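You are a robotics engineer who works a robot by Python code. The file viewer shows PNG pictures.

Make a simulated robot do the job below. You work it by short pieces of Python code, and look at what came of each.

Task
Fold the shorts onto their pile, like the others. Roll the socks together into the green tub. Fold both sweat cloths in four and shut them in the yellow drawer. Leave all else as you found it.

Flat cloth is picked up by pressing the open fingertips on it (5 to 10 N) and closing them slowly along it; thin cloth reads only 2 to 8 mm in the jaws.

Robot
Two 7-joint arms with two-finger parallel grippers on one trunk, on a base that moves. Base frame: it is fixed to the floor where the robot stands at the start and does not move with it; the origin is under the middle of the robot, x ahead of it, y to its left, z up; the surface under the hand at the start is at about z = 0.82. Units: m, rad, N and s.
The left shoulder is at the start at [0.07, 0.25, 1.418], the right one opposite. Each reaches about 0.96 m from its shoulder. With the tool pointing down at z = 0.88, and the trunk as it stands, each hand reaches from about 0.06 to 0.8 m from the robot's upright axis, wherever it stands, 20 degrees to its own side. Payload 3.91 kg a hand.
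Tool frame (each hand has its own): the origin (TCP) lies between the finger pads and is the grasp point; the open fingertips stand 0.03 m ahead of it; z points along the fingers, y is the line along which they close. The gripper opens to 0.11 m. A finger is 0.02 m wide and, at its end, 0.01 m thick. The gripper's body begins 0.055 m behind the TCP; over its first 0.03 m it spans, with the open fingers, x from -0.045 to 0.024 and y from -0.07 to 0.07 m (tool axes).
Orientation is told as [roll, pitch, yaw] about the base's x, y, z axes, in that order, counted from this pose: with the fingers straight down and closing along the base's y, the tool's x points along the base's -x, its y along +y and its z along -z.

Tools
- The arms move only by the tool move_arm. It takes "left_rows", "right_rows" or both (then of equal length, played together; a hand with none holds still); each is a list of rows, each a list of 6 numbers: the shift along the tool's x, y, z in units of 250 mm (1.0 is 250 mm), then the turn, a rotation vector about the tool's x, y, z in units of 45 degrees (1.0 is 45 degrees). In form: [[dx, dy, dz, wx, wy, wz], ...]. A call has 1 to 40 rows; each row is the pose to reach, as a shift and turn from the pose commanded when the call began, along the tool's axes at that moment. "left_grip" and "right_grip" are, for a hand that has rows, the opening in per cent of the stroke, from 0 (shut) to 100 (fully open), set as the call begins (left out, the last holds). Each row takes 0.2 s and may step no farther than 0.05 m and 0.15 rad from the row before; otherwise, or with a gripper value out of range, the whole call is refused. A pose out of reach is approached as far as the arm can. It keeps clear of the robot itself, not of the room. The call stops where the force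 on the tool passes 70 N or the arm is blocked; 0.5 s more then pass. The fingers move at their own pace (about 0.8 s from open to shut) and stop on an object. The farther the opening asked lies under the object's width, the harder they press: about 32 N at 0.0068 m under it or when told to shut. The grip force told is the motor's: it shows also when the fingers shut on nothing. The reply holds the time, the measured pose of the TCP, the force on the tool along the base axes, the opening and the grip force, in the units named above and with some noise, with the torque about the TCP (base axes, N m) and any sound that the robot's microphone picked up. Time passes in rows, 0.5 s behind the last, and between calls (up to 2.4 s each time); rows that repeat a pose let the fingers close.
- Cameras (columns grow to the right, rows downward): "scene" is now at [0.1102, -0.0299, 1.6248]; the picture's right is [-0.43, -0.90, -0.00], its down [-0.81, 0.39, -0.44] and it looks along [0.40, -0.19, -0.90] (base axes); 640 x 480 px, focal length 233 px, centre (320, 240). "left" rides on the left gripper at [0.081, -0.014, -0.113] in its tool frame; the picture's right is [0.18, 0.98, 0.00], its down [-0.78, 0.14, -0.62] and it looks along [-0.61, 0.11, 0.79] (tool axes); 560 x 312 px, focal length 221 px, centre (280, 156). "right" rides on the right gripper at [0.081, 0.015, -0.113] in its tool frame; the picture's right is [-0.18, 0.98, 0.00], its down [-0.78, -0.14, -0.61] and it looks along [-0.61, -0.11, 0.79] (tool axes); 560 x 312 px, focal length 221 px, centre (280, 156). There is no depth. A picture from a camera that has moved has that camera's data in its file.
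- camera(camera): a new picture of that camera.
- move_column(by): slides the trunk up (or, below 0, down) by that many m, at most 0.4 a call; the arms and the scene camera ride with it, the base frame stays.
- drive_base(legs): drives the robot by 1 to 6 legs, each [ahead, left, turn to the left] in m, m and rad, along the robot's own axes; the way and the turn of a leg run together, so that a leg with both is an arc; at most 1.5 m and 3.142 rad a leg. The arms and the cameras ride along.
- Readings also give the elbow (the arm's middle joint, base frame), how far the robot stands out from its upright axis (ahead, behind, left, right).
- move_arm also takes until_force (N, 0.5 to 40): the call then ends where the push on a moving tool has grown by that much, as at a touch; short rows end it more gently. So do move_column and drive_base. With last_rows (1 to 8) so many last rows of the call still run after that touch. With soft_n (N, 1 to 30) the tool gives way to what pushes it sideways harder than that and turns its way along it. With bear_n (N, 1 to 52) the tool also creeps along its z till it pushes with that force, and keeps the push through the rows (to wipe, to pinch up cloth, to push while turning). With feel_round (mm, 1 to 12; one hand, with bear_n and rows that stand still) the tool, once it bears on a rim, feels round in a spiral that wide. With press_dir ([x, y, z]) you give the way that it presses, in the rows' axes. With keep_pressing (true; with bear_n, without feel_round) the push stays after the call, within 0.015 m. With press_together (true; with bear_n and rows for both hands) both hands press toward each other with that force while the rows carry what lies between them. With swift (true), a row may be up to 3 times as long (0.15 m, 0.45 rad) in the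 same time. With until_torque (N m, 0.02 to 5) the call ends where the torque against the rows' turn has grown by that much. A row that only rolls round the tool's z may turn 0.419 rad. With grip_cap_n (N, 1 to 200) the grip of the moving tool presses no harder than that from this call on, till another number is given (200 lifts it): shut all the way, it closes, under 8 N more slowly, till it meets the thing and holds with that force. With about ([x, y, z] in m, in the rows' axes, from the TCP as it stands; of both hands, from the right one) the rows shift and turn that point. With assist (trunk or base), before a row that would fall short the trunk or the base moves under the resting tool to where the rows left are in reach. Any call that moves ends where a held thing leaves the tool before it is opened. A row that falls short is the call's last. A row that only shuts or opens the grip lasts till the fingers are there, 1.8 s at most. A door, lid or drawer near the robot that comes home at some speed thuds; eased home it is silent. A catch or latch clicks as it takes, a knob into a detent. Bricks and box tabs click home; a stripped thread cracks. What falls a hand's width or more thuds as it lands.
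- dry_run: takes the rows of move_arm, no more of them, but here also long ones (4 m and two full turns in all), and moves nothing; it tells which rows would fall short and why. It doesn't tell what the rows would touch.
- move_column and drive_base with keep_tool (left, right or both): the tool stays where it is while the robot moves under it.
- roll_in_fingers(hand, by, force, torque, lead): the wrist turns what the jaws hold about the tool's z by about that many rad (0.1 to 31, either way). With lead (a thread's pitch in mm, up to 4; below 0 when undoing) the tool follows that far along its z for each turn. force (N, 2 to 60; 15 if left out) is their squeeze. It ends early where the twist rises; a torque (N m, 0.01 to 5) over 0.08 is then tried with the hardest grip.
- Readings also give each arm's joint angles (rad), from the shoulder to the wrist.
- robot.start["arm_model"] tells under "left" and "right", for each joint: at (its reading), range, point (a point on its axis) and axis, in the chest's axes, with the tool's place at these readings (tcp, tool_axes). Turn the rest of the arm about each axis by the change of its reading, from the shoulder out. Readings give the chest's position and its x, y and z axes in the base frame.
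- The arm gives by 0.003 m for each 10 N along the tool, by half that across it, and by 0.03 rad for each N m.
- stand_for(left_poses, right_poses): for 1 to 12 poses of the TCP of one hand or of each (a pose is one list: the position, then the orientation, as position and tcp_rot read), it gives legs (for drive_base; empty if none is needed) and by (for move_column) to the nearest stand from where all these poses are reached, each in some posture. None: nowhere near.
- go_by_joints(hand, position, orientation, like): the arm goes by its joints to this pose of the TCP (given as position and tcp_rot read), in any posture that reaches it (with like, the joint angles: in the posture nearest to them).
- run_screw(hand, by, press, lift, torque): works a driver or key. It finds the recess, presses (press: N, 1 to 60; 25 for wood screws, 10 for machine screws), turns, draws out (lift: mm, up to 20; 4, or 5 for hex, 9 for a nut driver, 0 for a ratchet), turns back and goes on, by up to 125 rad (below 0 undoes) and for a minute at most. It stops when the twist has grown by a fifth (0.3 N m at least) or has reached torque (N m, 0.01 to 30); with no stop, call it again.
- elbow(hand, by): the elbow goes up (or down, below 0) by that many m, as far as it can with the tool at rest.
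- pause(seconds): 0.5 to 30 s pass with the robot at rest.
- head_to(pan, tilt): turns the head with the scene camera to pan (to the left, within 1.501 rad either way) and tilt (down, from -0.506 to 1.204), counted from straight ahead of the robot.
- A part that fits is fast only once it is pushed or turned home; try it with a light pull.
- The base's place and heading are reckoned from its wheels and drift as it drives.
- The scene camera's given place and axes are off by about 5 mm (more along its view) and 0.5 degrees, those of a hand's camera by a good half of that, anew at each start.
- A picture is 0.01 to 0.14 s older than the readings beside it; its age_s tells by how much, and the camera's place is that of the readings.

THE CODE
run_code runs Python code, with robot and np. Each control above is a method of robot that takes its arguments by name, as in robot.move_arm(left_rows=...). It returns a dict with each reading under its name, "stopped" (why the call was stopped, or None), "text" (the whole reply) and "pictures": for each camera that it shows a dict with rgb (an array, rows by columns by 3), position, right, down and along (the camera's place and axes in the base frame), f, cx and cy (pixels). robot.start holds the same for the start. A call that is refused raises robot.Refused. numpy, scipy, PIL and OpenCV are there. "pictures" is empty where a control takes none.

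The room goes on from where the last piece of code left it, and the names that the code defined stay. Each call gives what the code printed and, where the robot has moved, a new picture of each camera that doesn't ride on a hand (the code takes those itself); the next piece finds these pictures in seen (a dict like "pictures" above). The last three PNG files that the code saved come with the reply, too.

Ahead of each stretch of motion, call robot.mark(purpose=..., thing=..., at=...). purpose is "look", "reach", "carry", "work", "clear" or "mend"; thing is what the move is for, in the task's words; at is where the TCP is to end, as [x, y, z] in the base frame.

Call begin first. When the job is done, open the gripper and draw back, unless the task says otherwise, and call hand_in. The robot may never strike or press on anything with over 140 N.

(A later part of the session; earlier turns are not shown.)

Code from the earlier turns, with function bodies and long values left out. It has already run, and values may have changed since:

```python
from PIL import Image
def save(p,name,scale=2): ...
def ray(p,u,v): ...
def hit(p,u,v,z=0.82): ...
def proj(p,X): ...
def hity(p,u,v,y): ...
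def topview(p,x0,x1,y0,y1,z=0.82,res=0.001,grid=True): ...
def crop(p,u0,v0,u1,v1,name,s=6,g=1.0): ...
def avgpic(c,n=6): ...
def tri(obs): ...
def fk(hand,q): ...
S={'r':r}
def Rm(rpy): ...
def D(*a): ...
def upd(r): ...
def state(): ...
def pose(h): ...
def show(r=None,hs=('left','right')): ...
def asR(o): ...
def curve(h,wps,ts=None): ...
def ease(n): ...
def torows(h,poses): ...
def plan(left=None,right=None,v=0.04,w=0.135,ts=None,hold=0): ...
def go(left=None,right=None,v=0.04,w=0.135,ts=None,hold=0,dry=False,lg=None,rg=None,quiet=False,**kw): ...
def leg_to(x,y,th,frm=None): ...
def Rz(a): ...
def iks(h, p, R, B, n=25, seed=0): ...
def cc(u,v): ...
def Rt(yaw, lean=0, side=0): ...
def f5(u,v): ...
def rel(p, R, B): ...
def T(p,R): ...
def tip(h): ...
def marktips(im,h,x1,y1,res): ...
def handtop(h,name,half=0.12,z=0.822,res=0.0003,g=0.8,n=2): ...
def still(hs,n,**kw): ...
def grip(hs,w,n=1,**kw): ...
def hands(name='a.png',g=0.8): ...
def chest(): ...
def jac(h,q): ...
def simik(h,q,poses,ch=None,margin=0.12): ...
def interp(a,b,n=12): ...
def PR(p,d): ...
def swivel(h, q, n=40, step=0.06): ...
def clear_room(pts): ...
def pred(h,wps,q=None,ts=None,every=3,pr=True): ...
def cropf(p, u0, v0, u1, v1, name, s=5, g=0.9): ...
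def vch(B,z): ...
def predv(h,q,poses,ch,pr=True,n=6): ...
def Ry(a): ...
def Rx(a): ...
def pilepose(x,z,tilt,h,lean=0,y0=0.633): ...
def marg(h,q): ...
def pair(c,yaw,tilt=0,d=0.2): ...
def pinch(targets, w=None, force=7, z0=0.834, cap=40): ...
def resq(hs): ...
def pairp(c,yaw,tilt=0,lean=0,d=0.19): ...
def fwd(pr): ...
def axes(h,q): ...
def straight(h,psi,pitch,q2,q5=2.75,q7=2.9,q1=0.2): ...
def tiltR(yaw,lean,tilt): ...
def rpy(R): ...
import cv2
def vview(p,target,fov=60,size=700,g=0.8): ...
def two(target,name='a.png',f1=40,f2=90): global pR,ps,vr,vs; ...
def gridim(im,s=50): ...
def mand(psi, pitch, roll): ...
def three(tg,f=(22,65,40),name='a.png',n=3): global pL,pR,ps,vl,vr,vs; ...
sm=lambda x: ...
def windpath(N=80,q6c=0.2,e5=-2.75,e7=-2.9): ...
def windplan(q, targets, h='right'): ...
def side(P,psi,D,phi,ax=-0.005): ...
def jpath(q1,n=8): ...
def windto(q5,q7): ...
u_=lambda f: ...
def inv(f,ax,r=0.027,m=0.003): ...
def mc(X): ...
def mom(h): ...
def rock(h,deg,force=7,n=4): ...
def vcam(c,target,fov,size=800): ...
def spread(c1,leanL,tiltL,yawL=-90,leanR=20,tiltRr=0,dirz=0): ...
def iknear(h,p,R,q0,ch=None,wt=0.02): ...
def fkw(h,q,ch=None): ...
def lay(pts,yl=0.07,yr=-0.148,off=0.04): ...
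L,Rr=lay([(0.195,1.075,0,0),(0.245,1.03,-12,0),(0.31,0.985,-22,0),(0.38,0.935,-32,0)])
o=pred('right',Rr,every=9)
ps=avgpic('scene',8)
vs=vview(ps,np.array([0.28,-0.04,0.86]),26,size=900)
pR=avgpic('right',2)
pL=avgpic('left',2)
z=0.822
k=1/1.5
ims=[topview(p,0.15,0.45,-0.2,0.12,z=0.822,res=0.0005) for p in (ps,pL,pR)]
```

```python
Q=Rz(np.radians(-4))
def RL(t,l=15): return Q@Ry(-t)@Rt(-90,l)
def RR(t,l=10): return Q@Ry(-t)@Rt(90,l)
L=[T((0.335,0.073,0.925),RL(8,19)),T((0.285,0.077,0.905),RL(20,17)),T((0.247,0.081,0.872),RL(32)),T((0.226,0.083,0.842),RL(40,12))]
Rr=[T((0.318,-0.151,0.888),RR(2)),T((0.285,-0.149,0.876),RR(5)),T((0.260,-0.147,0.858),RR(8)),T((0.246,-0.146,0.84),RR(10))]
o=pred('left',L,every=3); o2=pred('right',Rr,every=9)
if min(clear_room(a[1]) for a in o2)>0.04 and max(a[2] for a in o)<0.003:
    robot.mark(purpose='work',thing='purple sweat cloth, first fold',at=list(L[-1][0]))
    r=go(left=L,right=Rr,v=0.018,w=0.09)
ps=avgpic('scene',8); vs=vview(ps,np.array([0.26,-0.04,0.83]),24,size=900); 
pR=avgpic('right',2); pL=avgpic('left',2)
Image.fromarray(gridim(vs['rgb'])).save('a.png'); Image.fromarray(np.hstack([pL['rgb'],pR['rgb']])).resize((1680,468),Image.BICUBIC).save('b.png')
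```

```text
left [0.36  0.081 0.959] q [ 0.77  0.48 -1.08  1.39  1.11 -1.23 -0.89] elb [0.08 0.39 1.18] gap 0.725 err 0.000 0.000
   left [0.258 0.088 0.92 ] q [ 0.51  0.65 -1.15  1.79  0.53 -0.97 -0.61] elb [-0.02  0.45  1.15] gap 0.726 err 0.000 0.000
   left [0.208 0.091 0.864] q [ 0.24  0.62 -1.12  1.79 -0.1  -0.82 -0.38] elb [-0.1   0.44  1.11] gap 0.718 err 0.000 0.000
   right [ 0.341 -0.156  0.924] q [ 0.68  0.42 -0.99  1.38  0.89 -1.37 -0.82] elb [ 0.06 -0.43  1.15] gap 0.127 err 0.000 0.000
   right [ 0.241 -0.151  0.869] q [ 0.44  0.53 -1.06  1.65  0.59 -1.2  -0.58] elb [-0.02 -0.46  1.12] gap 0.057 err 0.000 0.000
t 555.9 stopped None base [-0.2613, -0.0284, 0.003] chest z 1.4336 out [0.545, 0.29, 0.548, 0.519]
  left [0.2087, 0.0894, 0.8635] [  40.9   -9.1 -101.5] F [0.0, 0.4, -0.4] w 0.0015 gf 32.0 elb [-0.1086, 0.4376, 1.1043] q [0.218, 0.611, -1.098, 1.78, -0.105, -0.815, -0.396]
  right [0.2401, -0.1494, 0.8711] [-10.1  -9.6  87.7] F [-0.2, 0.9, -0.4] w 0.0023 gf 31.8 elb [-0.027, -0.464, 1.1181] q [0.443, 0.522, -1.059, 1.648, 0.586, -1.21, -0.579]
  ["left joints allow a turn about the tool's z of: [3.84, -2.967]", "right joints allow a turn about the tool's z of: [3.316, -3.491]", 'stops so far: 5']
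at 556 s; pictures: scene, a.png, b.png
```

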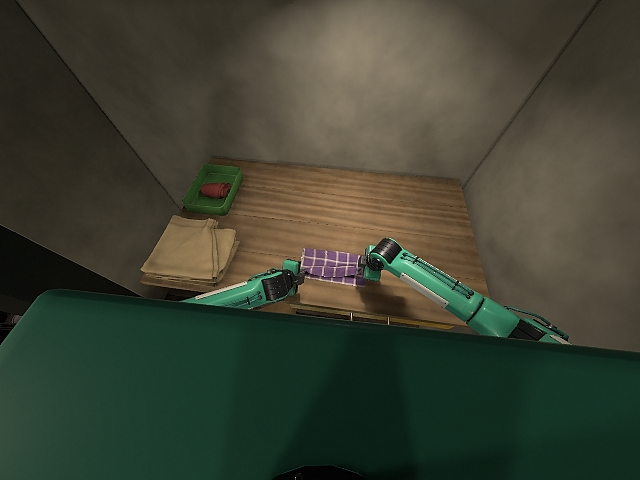

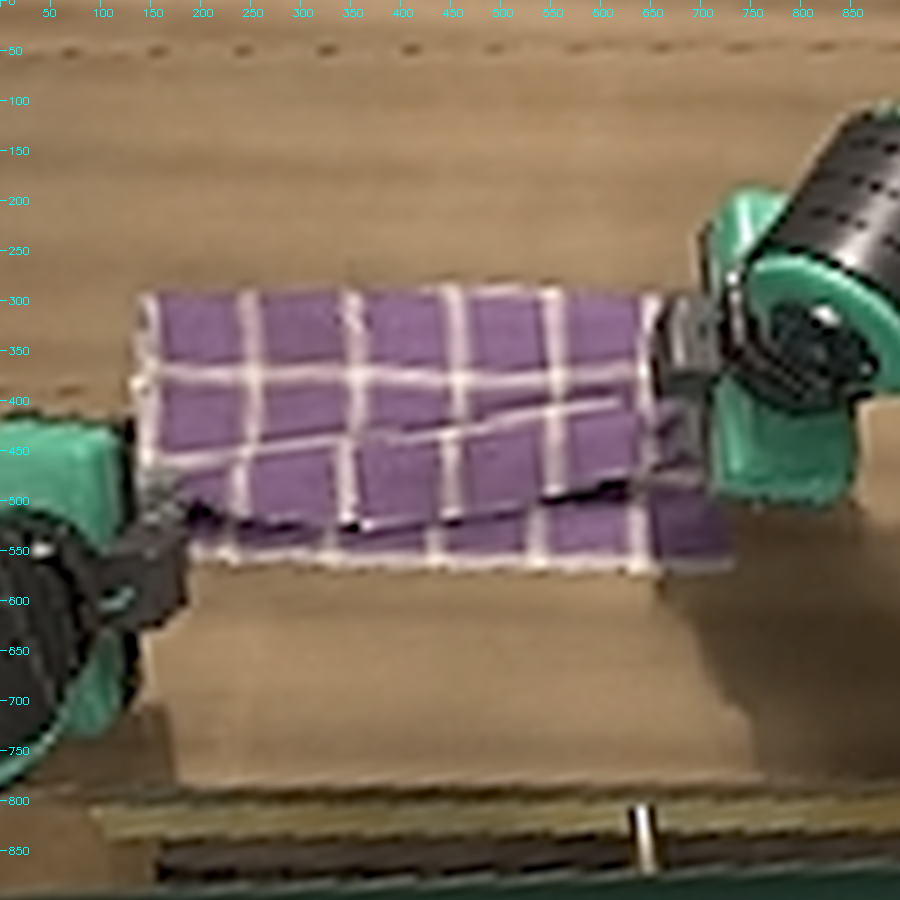

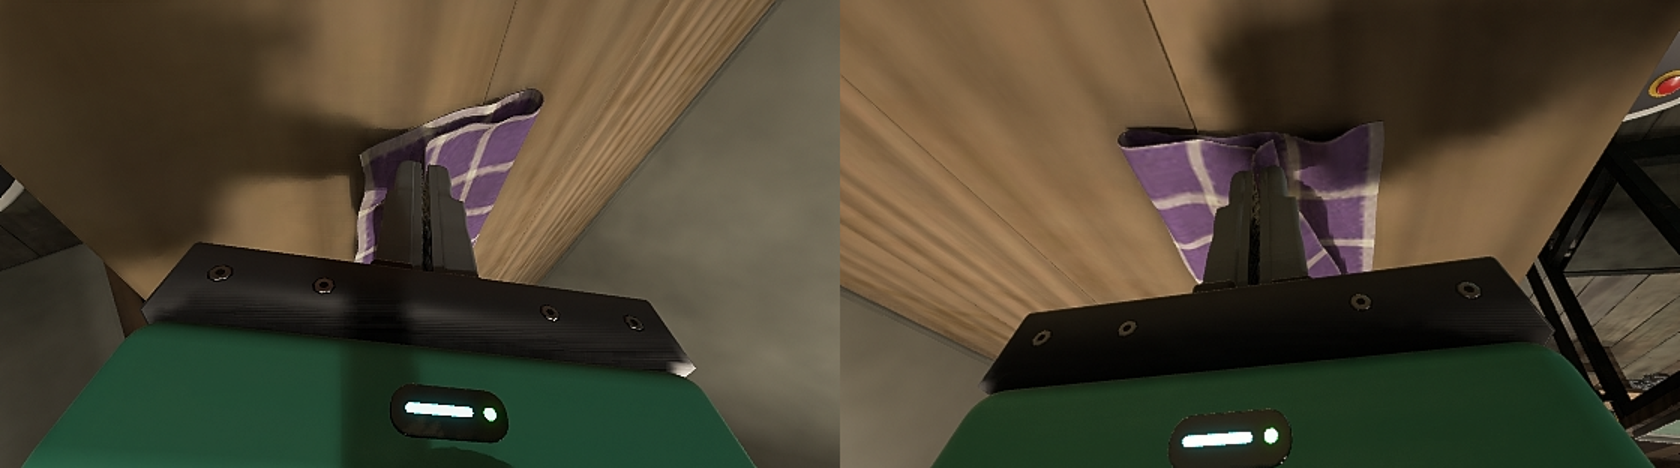

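```python
L=[T((0.222,0.088,0.841),RL(41,12))]; Rr=[T((0.241,-0.142,0.838),RR(6))]
go(left=L,right=Rr,v=0.01,quiet=True)
robot.mark(purpose='clear',thing='purple sweat cloth',at=[0.17,0.10,0.92])
Rr=[T((0.228,-0.142,0.839),RR(6))]
r=go(left=L,right=Rr,lg=0.018,rg=0.035,v=0.007,hold=1,quiet=True)
zl=RL(41,12)[:,2]
L=[T(np.array([0.222,0.088,0.841])-0.03*zl+[-0.005,0,-0.002],RL(41,12)),T((0.17,0.11,0.90),RL(35,12)),T((0.17,0.17,0.96),RL(20,12))]
Rr=[T((0.226,-0.146,0.865),RR(6)),T((0.226,-0.16,0.91),RR(6)),T((0.24,-0.19,0.96),RR(4))]
o2=pred('right',Rr,every=9)
r=go(left=L,right=Rr,v=0.03)
ps=avgpic('scene',8); vs=vview(ps,np.array([0.26,-0.04,0.83]),24,size=900); 
pR=avgpic('right',2); pL=avgpic('left',2)
Image.fromarray(gridim(vs['rgb'])).save('a.png'); Image.fromarray(np.hstack([pL['rgb'],pR['rgb']])).resize((1680,468),Image.BICUBIC).save('b.png')
```

```text
right [ 0.223 -0.15   0.886] q [ 0.45  0.54 -1.05  1.69  0.67 -1.28 -0.58] elb [-0.03 -0.47  1.12] gap 0.052 err 0.000 0.000
   right [ 0.238 -0.195  0.989] q [ 0.54  0.67 -0.95  1.88  0.86 -1.46 -0.59] elb [-0.01 -0.51  1.16] gap 0.016 err 0.000 0.000
t 559.6 stopped None base [-0.2613, -0.0284, 0.003] chest z 1.4335 out [0.548, 0.29, 0.646, 0.57]
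  left [0.1598, 0.1748, 0.9886] [ 20.9 -11.6 -97.9] F [-0.2, -0.7, 0.4] w 0.0177 gf 0.1 elb [-0.0913, 0.5363, 1.2074] q [0.363, 0.955, -1.044, 2.187, 0.562, -1.119, -0.538]
  right [0.2383, -0.1941, 0.988] [ -4.3 -10.3  86.9] F [0.6, -0.1, 0.3] w 0.0351 gf 0.1 elb [-0.0122, -0.5164, 1.1628] q [0.532, 0.672, -0.951, 1.892, 0.846, -1.456, -0.581]
  ["left joints allow a turn about the tool's z of: [3.491, -4.363]", "right joints allow a turn about the tool's z of: [4.189, -2.618]", 'stops so far: 5']
at 560 s; pictures: scene, a.png, b.png
```

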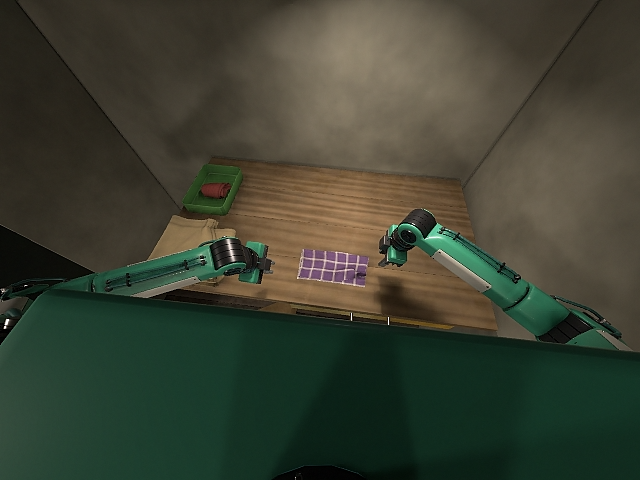

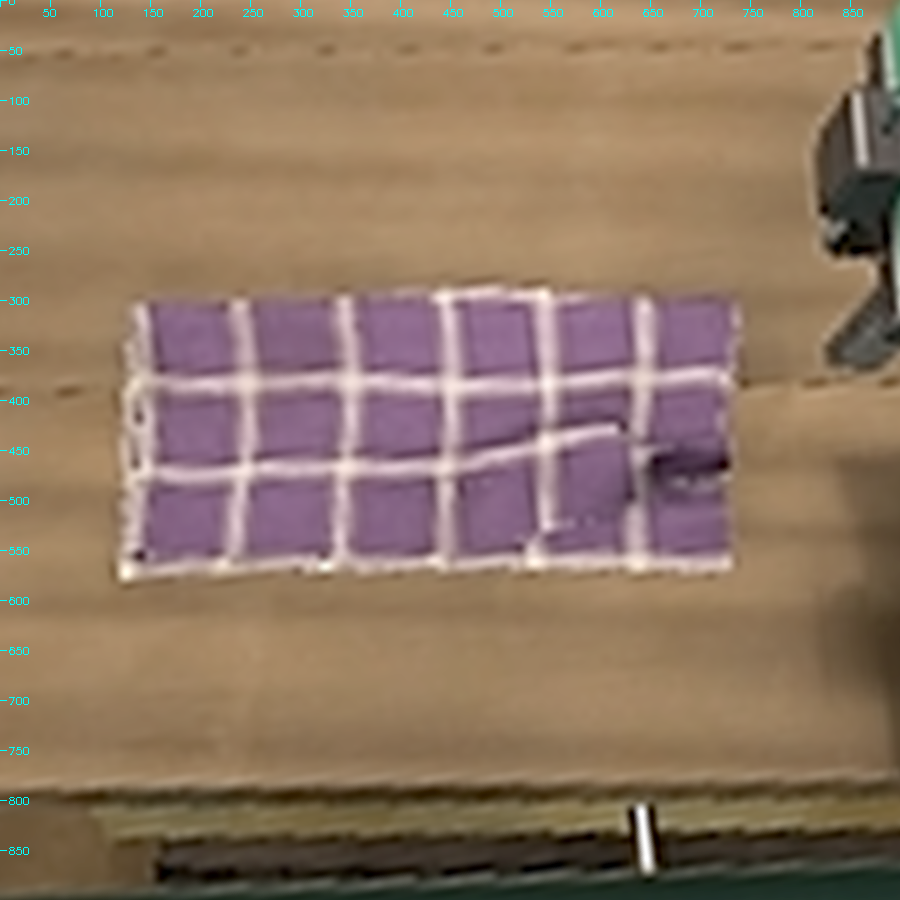

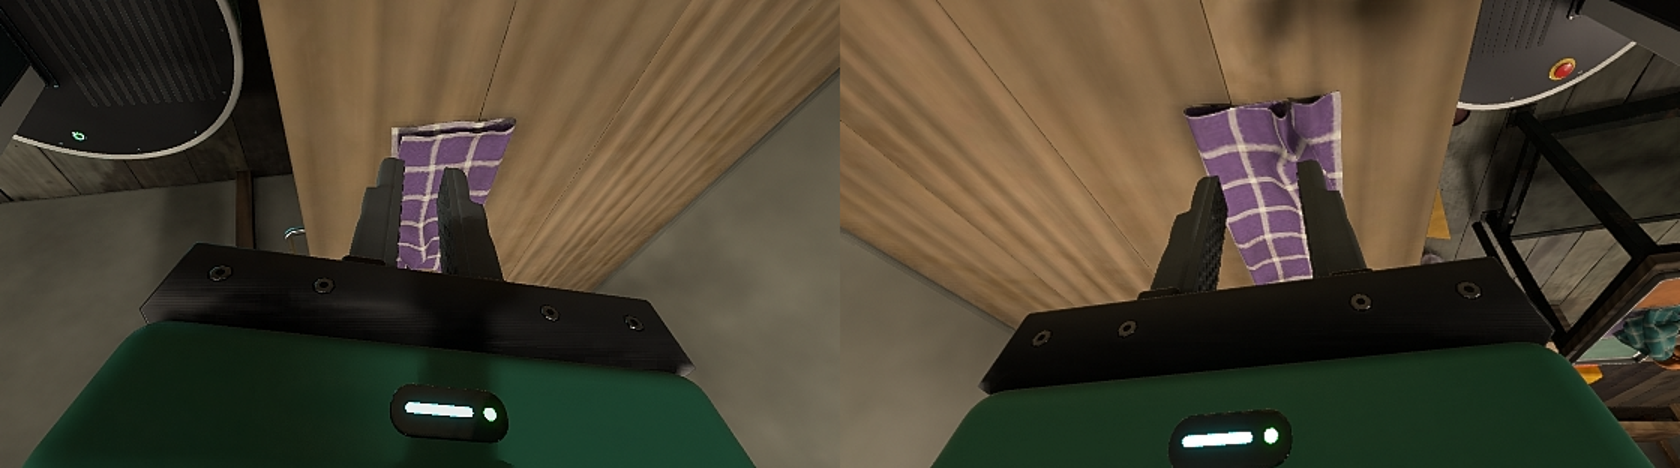

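```python
pR=avgpic('right',6); pL=avgpic('left',6)
vr=vview(pR,np.array([0.24,-0.135,0.83]),36,size=800,g=0.7); vl=vview(pL,np.array([0.25,0.06,0.83]),36,size=800,g=0.7)
Image.fromarray(np.hstack([gridim(vr['rgb']),gridim(vl['rgb'])])).save('a.png')
ims=[topview(p,0.15,0.37,-0.2,0.12,z=0.824,res=0.0005) for p in (ps,pL,pR)]
Image.fromarray(np.hstack([np.array(i) for i in ims])).save('b.png')
```

```text
at 560 s; pictures: a.png, b.png
```

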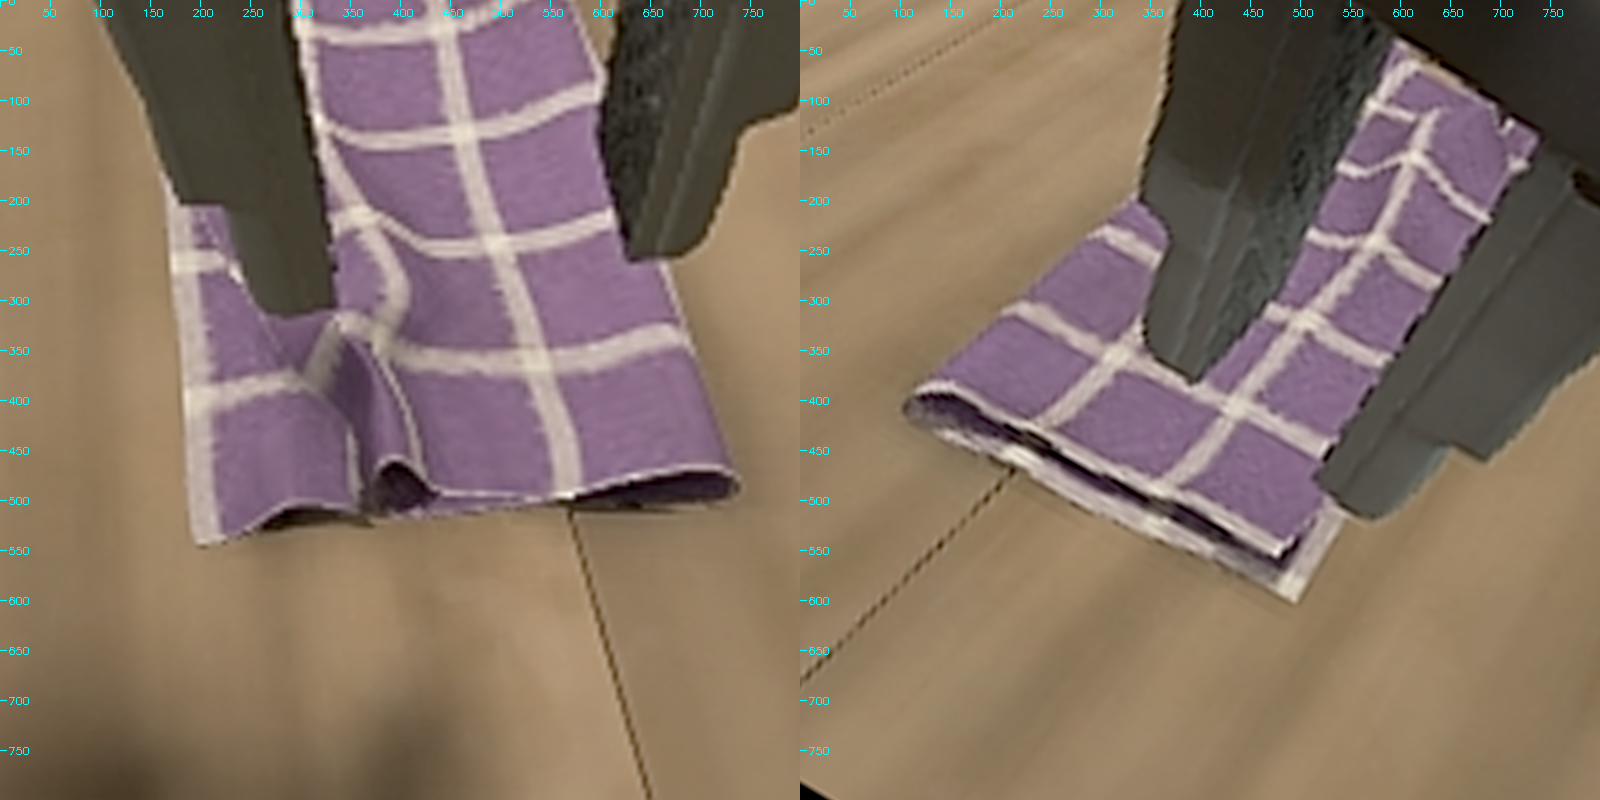

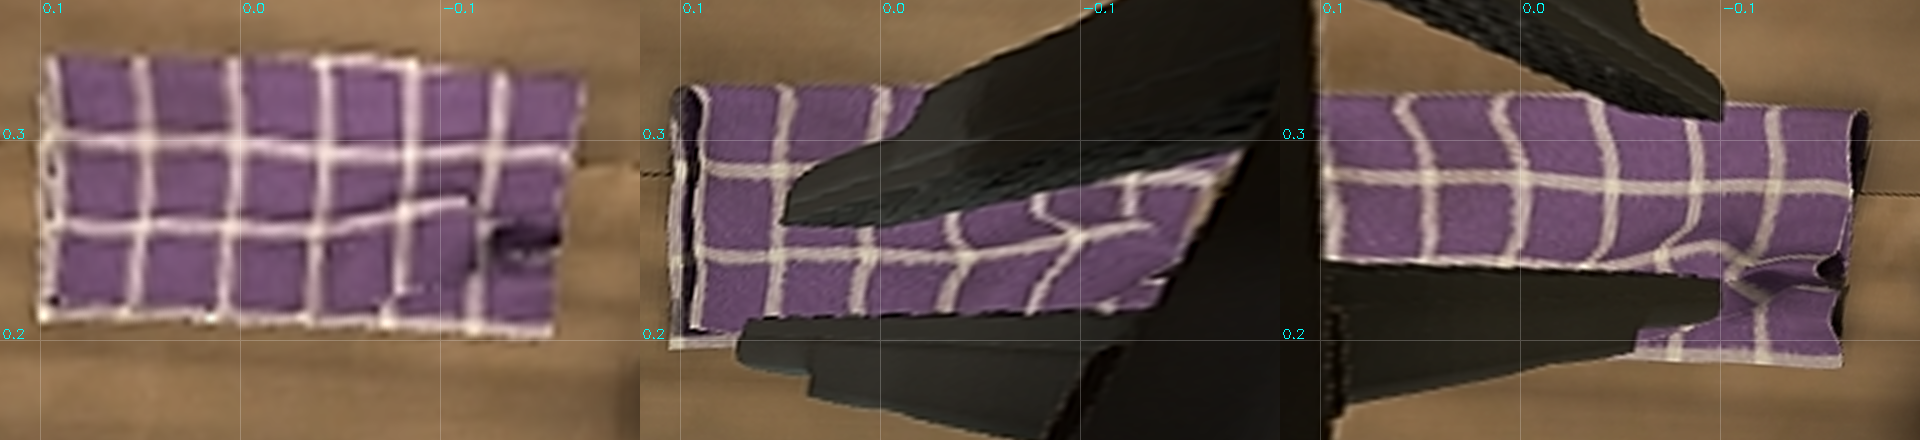

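```python
show(S['r'],['left','right'])
ps=avgpic('scene',8); vs=vview(ps,np.array([0.10,-0.19,0.76]),44,size=1000,g=0.6); Image.fromarray(gridim(vs['rgb'][350:650])).save('a.png')
def RH(t): return Ry(-t)@Rt(90,0)
print('from here'); o=pred('right',[T((0.10,-0.185,0.90),RH(25)),T((0.045,-0.185,0.77),RH(50)),T((0.09,-0.185,0.717),RH(50))],every=3)
print('tuck'); o=pred('right',[T((0.22,-0.13,0.90),RH(35))],every=9)
ch=vch((-0.42,0.02,0),1.4335); p0=fkw('right',o[-1][0],ch)
o=predv('right',o[-1][0],[(p0[0],p0[1]),T((0.04,-0.185,0.77),RH(50)),T((0.09,-0.185,0.717),RH(50)),T((-0.04,-0.185,0.717),RH(50)),T((-0.17,-0.185,0.717),RH(50))],ch)
```

```text
t 559.6 stopped None base [-0.2613, -0.0284, 0.003] chest z 1.4335 out [0.548, 0.29, 0.646, 0.57]
  left [0.1598, 0.1748, 0.9886] [ 20.9 -11.6 -97.9] F [-0.2, -0.7, 0.4] w 0.0177 gf 0.1 elb [-0.0913, 0.5363, 1.2074] q [0.363, 0.955, -1.044, 2.187, 0.562, -1.119, -0.538]
  right [0.2383, -0.1941, 0.988] [ -4.3 -10.3  86.9] F [0.6, -0.1, 0.3] w 0.0351 gf 0.1 elb [-0.0122, -0.5164, 1.1628] q [0.532, 0.672, -0.951, 1.892, 0.846, -1.456, -0.581]
  ["left joints allow a turn about the tool's z of: [3.491, -4.363]", "right joints allow a turn about the tool's z of: [4.189, -2.618]", 'stops so far: 5']
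from here
   right [ 0.219 -0.193  0.986] q [ 0.5   0.69 -0.97  1.94  0.79 -1.44 -0.55] elb [-0.03 -0.52  1.16] gap 0.005 err 0.000 0.000
   right [ 0.121 -0.186  0.952] q [ 0.3   0.74 -1.12  2.16  0.29 -1.41 -0.35] elb [-0.09 -0.53  1.14] gap -0.019 err 0.000 0.000
   right [ 0.057 -0.185  0.889] q [ 0.09  0.74 -1.27  2.09 -0.29 -1.28 -0.15] elb [-0.15 -0.53  1.13] gap -0.013 err 0.000 0.000
   right [ 0.022 -0.185  0.792] q [-0.05  0.63 -1.33  1.73 -0.88 -1.1   0.23] elb [-0.2 -0.5  1.1] gap 0.039 err 0.000 0.000
   right [ 0.067 -0.185  0.736] q [ 0.02  0.54 -1.31  1.49 -0.89 -0.97  0.32] elb [-0.18 -0.46  1.08] gap 0.057 err 0.000 0.000
tuck
   right [ 0.235 -0.187  0.981] q [ 0.52  0.66 -0.97  1.9   0.77 -1.43 -0.56] elb [-0.02 -0.51  1.16] gap 0.017 err 0.000 0.000
   right [ 0.203 -0.13   0.925] q [ 0.36  0.54 -1.19  1.92 -0.04 -1.33 -0.31] elb [-0.06 -0.47  1.11] gap 0.048 err 0.000 0.000
   right [ 0.017 -0.185  0.789] q [ 0.15  0.64 -1.19  1.58 -0.64 -0.86  0.11] elb [-0.3  -0.45  1.11] mingap 0.102 err 0.000 0.000
   right [ 0.067 -0.185  0.736] q [ 0.22  0.51 -1.18  1.29 -0.69 -0.71  0.19] elb [-0.27 -0.41  1.09] mingap 0.110 err 0.000 0.000
   right [-0.063 -0.185  0.736] q [ 0.01  0.6  -1.21  1.48 -0.88 -0.85  0.3 ] elb [-0.34 -0.44  1.09] mingap 0.116 err 0.000 0.000
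   right [-0.193 -0.185  0.736] q [-0.18  0.64 -1.27  1.55 -1.09 -0.99  0.44] elb [-0.41 -0.45  1.11] mingap 0.103 err 0.000 0.000
at 560 s; pictures: a.png
```

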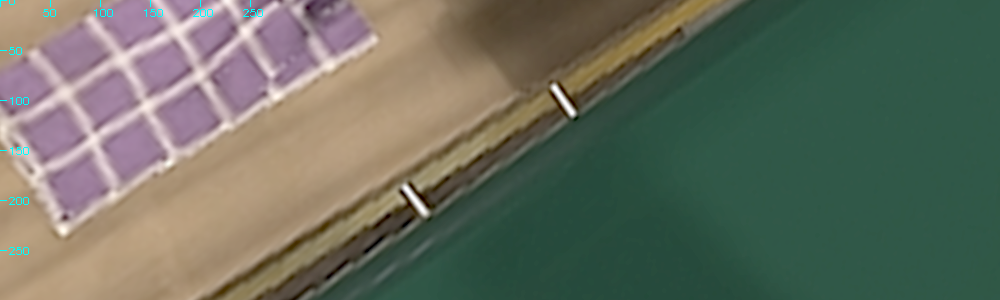

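```python
robot.mark(purpose='reach',thing='yellow drawer handle',at=[0.067,-0.185,0.736])
r=go(right=[T((0.22,-0.13,0.90),RH(35))],rg=0.04)
if r['right_elbow'][1]>-0.485:
    r=upd(robot.drive_base(legs=[leg_to(-0.425,0.02,0.0)])); show(r,['left','right'])
ps=avgpic('scene',8); pR=avgpic('right',4); pL=avgpic('left',4)
Image.fromarray(np.hstack([pL['rgb'],pR['rgb']])).resize((1680,468),Image.BICUBIC).save('b.png')
vs=vview(ps,np.array([0.10,-0.19,0.76]),44,size=1000,g=0.6); Image.fromarray(gridim(vs['rgb'])).save('a.png')
```

```text
t 561.1 stopped None base [-0.2613, -0.0284, 0.003] chest z 1.4335 out [0.503, 0.29, 0.646, 0.515]
  right [0.2032, -0.1277, 0.9278] [-34.8   0.3  89.9] F [0.4, 0.4, -0.1] w 0.0401 gf 0.0 elb [-0.0545, -0.4662, 1.1064] q [0.367, 0.536, -1.201, 1.929, -0.049, -1.349, -0.309]
  ["right joints allow a turn about the tool's z of: [2.967, -3.84]", 'stops so far: 5']
t 563.2 stopped None base [-0.4259, 0.0227, -0.01] chest z 1.4337 out [0.503, 0.29, 0.646, 0.515]
  left [-0.0105, 0.2267, 0.9878] [ 21.  -11.7 -98.2] F [-0.1, 0.7, 0.1] w 0.0177 gf 0.0 elb [-0.2593, 0.5869, 1.2062] q [0.363, 0.955, -1.045, 2.183, 0.562, -1.119, -0.538]
  right [0.0322, -0.0779, 0.9271] [-34.8   0.3  89.7] F [-0.6, -1.1, 0.1] w 0.0401 gf 0.1 elb [-0.2253, -0.4176, 1.1057] q [0.368, 0.536, -1.201, 1.927, -0.045, -1.349, -0.311]
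  ['stops so far: 5']
at 563 s; pictures: scene, b.png, a.png
```

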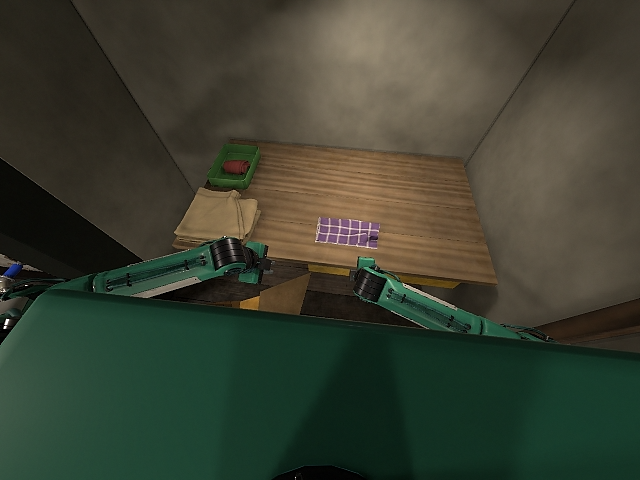

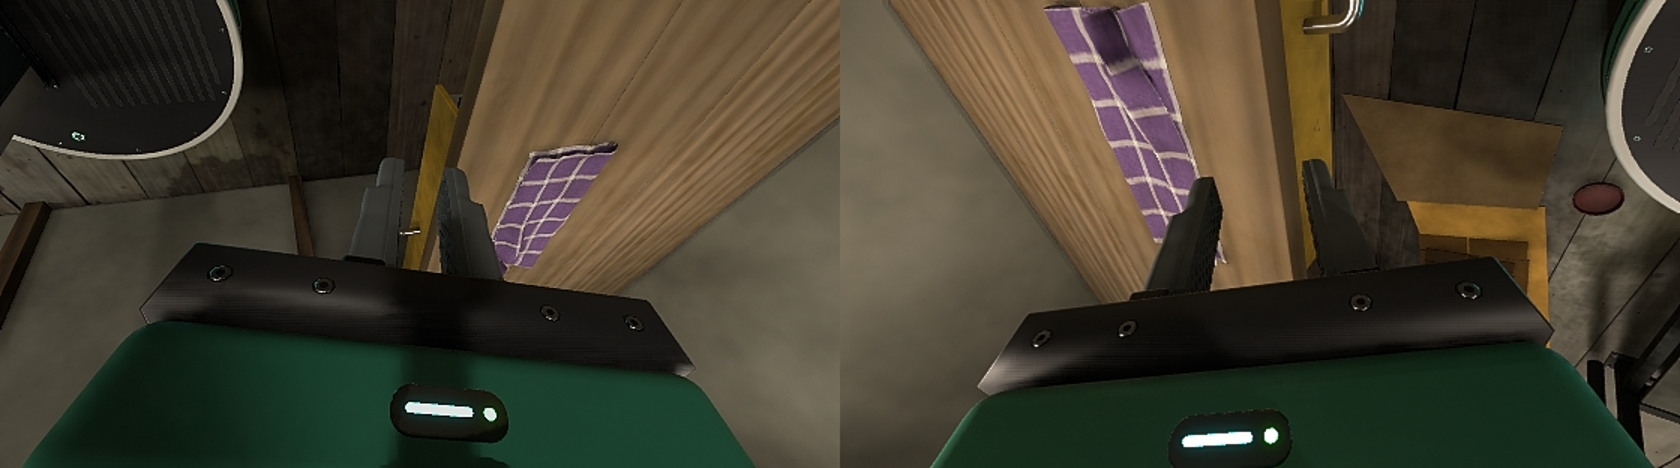

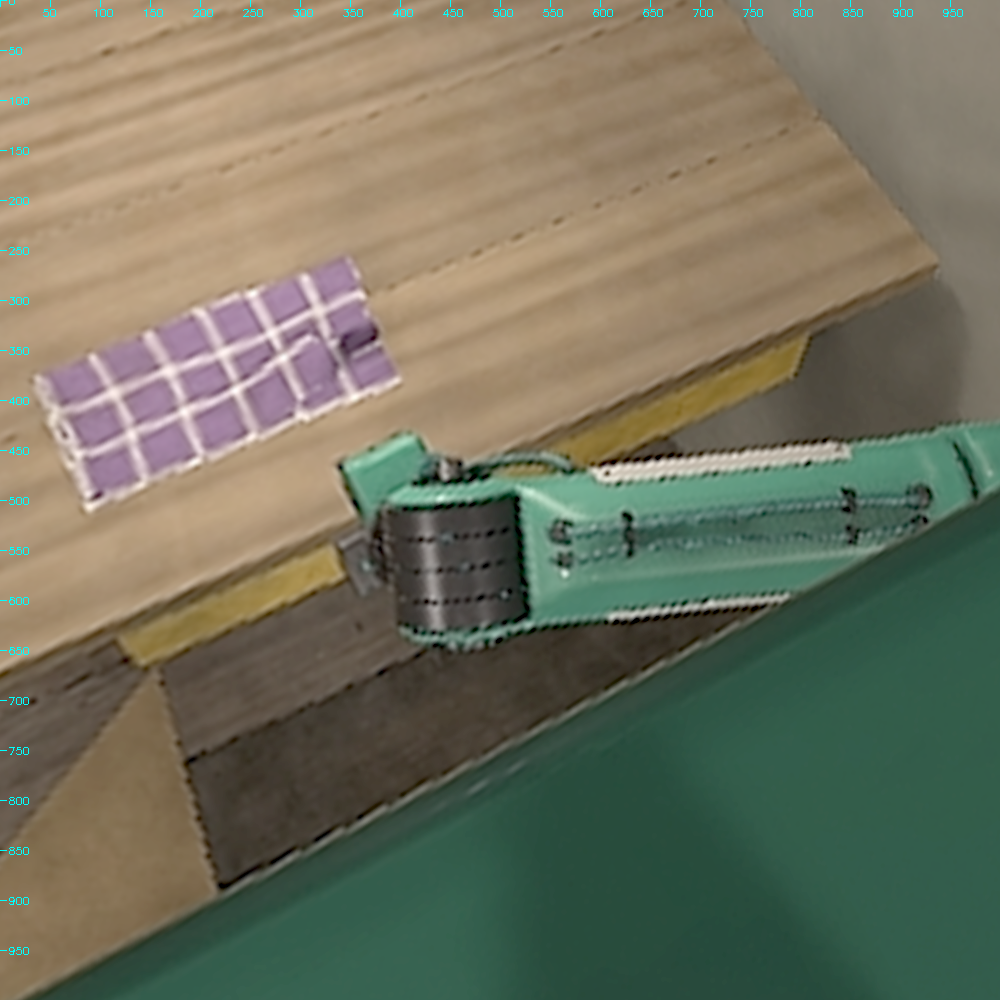

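```python
k=1/1.5
print(tri([(pR,(1305-840)*k,25*k),(pL,419*k,232*k)])); print(tri([(pR,(1350-840)*k,17*k),(pL,400*k,234*k)]))
pR0=pR
robot.mark(purpose='reach',thing='yellow drawer handle',at=[0.067,-0.185,0.736])
r=go(right=[T((0.03,-0.16,0.82),RH(48)),T((0.035,-0.18,0.768),RH(55))],v=0.035)
pR=avgpic('right',4); pL=avgpic('left',4); ps=avgpic('scene',4)
Image.fromarray(np.hstack([gridim(cv2.resize(p['rgb'],None,fx=1.6,fy=1.6,interpolation=cv2.INTER_CUBIC)) for p in (pL,pR)])).save('b.png')
```

```text
(array([ 0.1088, -0.1224,  0.7383]), [array([-0.6,  0.1]), array([-0.3, -0.1])])
(array([ 0.074 , -0.1233,  0.734 ]), [array([-1.7,  0.3]), array([-0.7, -0.1])])
t 564.9 stopped None base [-0.4257, 0.0227, -0.01] chest z 1.4335 out [0.482, 0.29, 0.646, 0.551]
  right [0.0113, -0.1807, 0.7861] [-54.9  -0.3  90.1] F [0.5, 0.3, -0.7] w 0.0401 gf 0.1 elb [-0.3086, -0.4424, 1.1008] q [0.136, 0.62, -1.208, 1.543, -0.799, -0.86, 0.232]
  ["right joints allow a turn about the tool's z of: [4.887, -4.014]", 'stops so far: 5']
at 565 s; pictures: scene, b.png
```

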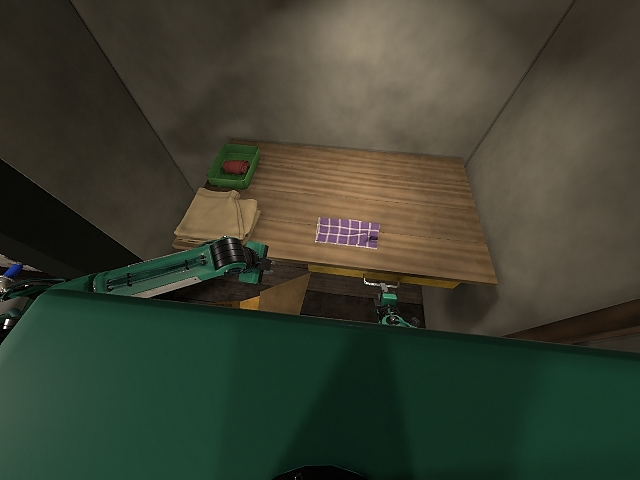

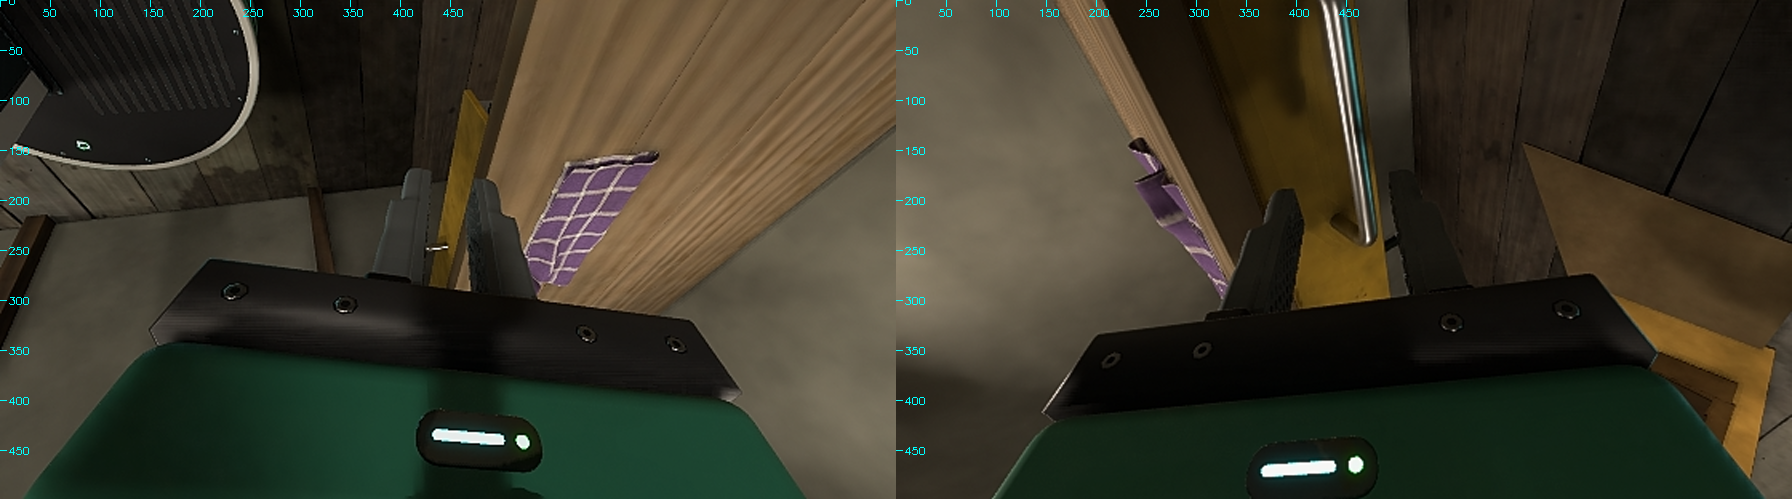

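```python
X,res=tri([(pR0,(1352-840)/1.5,18/1.5),(pR,468/1.6,236/1.6),(pL,426/1.6,249/1.6)]); print(X,res)
print(tri([(pR0,(1305-840)/1.5,25/1.5),(pR,442/1.6,221/1.6),(pL,448/1.6,247/1.6)]))
print(hit(pR,437/1.6,2/1.6,X[2]),hit(pR,457/1.6,120/1.6,X[2]),hit(pR,468/1.6,205/1.6,X[2]))
for uv in [(365,281),(401,286)]: print(hit(ps,*uv,X[2]))
```

```text
[ 0.073  -0.1225  0.7351] [array([-2.6,  0.5]), array([2. , 0.3]), array([-0.4,  0.4])]
(array([ 0.1091, -0.1216,  0.7373]), [array([-0.3,  0.8]), array([-1.7, -0.8]), array([-0.8, -0.4])])
[ 0.0674 -0.2537  0.7351] [ 0.067  -0.2022  0.7351] [ 0.0703 -0.1485  0.7351]
[ 0.094  -0.1211  0.7351]
[ 0.0858 -0.2691  0.7351]
at 565 s; pictures: none, as the robot has not moved
```

```python
a=hit(ps,173.5,247.5,0.82); b=hit(ps,497,283,0.82); print(a,b,np.degrees(np.arctan2(b[0]-a[0],a[1]-b[1])))
Rh=Rz(np.radians(-1))@RH(55); bar=np.array([0.070,-0.19,0.7365])
r=go(right=[T(bar-0.02*Rh[:,2],Rh),T(bar+0.017*Rh[:,2],Rh)],rg=0.03,v=0.02)
if not r['stopped'] and np.linalg.norm(r['right_wrist_force'])<4:
    r=grip(('right',),0,n=1,grip_cap_n=200); show(r,['right'])
pR=avgpic('right',2); Image.fromarray(cv2.resize(pR['rgb'],None,fx=2,fy=2)).save('b.png')
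```

```text
[0.1314 0.6807 0.82  ] [ 0.0958 -0.6035  0.82  ] -1.5889059579612863
t 566.5 stopped None base [-0.4257, 0.0227, -0.01] chest z 1.4336 out [0.527, 0.29, 0.646, 0.517]
  right [0.0583, -0.1896, 0.7441] [-55.2   0.1  88.9] F [0.0, -0.5, 0.0] w 0.0299 gf 0.0 elb [-0.2848, -0.4096, 1.088] q [0.199, 0.52, -1.183, 1.299, -0.85, -0.749, 0.316]
  ["right joints allow a turn about the tool's z of: [5.061, -4.014]", 'stops so far: 5']
t 567.1 stopped None base [-0.4257, 0.0227, -0.01] chest z 1.4336 out [0.523, 0.29, 0.646, 0.518]
  right [0.06, -0.1908, 0.7451] [-55.3   0.1  88.9] F [1.4, 0.0, 2.6] w 0.0116 gf 31.7 elb [-0.2815, -0.4084, 1.0878] q [0.199, 0.52, -1.182, 1.302, -0.846, -0.75, 0.312]
  ["right joints allow a turn about the tool's z of: [5.061, -4.014]", 'stops so far: 5']
at 567 s; pictures: scene, b.png
```

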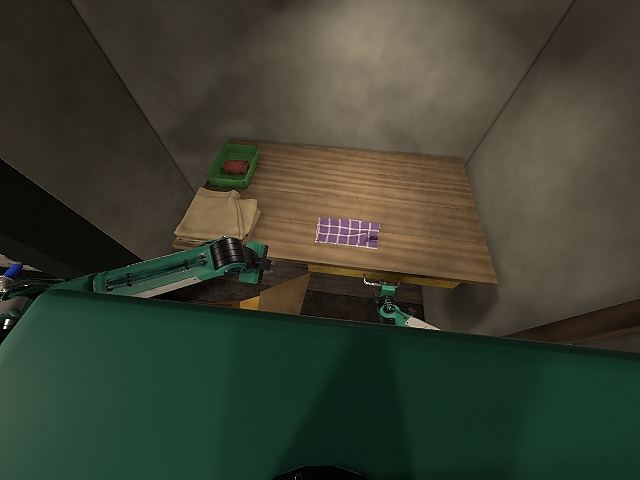

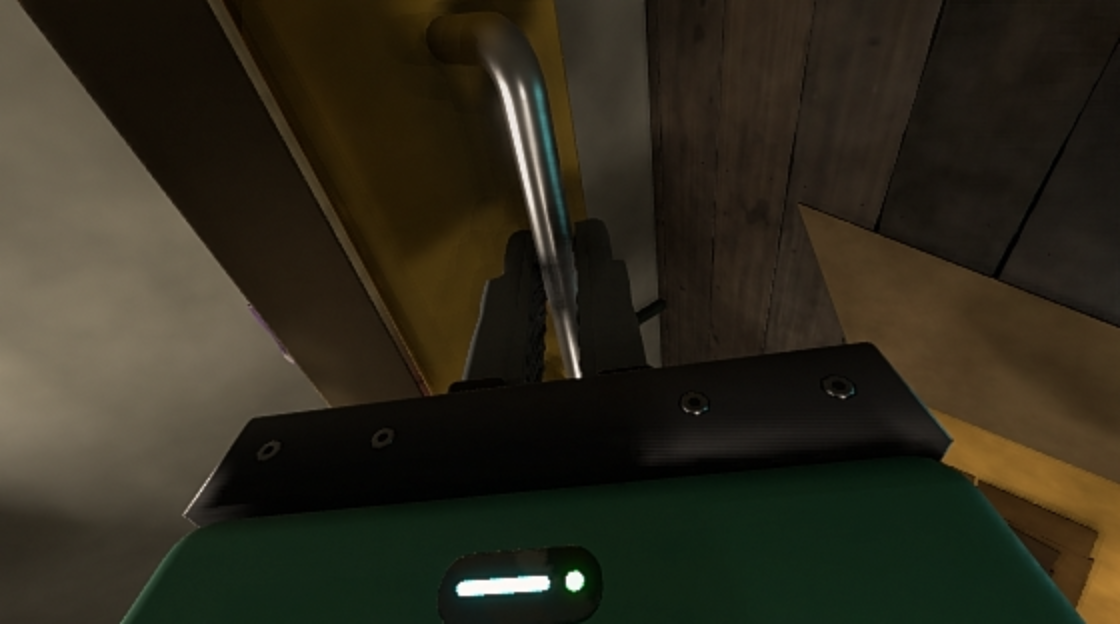

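```python
dd=np.array([-np.cos(np.radians(1.5)),np.sin(np.radians(1.5)),0]); p0,R0_=pose('right'); H0=p0.copy(); RH0=R0_.copy()
robot.mark(purpose='work',thing='yellow drawer, pull open',at=list(p0+0.27*dd))
r=go(right=[(p0+0.27*dd,R0_)],v=0.02,until_force=22,soft_n=8); print(r['text'][:300])
print('pulled',(pose('right')[0]-H0).round(4))
pR=avgpic('right',3); pL=avgpic('left',3); ps=avgpic('scene',4)
Image.fromarray(np.hstack([cv2.resize(p['rgb'],None,fx=1.6,fy=1.6,interpolation=cv2.INTER_CUBIC) for p in (pL,pR)])).save('b.png')
vs=vview(ps,np.array([0.02,-0.19,0.72]),50,size=1000,g=0.6); Image.fromarray(gridim(vs['rgb'])).save('a.png')
```

```text
t 578.3 stopped None base [-0.4257, 0.0227, -0.01] chest z 1.4329 out [0.455, 0.29, 0.646, 0.55]
  right [-0.2099, -0.1828, 0.7445] [-55.5  -0.1  89. ] F [2.9, 2.2, 3.2] w 0.0117 gf 32.0 elb [-0.4306, -0.4454, 1.1034] q [-0.232, 0.621, -1.241, 1.532, -1.241, -1.042, 0.524]
  ["right joints allow a turn about the tool's z of: [2.443, -3.665]", 'stops so far: 5']
t: 578.3
left_position: [-0.0106, 0.2265, 0.9881]
left_tcp_rot: [0.367, -0.205, -1.715]
left_wrist_force: [0.9, -0.4, 0.0]
left_moment: [-0.03, 0.0, 0.0]
left_grip_width: 0.0177
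left_finger_force: 0.0
left_joint angles: [0.365, 0.953, -1.045, 2.182, 0.564, -1.119, -0.539]
left_elbow: [-0.2583, 0.590
pulled [-0.2699  0.008  -0.0006]
at 578 s; pictures: scene, b.png, a.png
```

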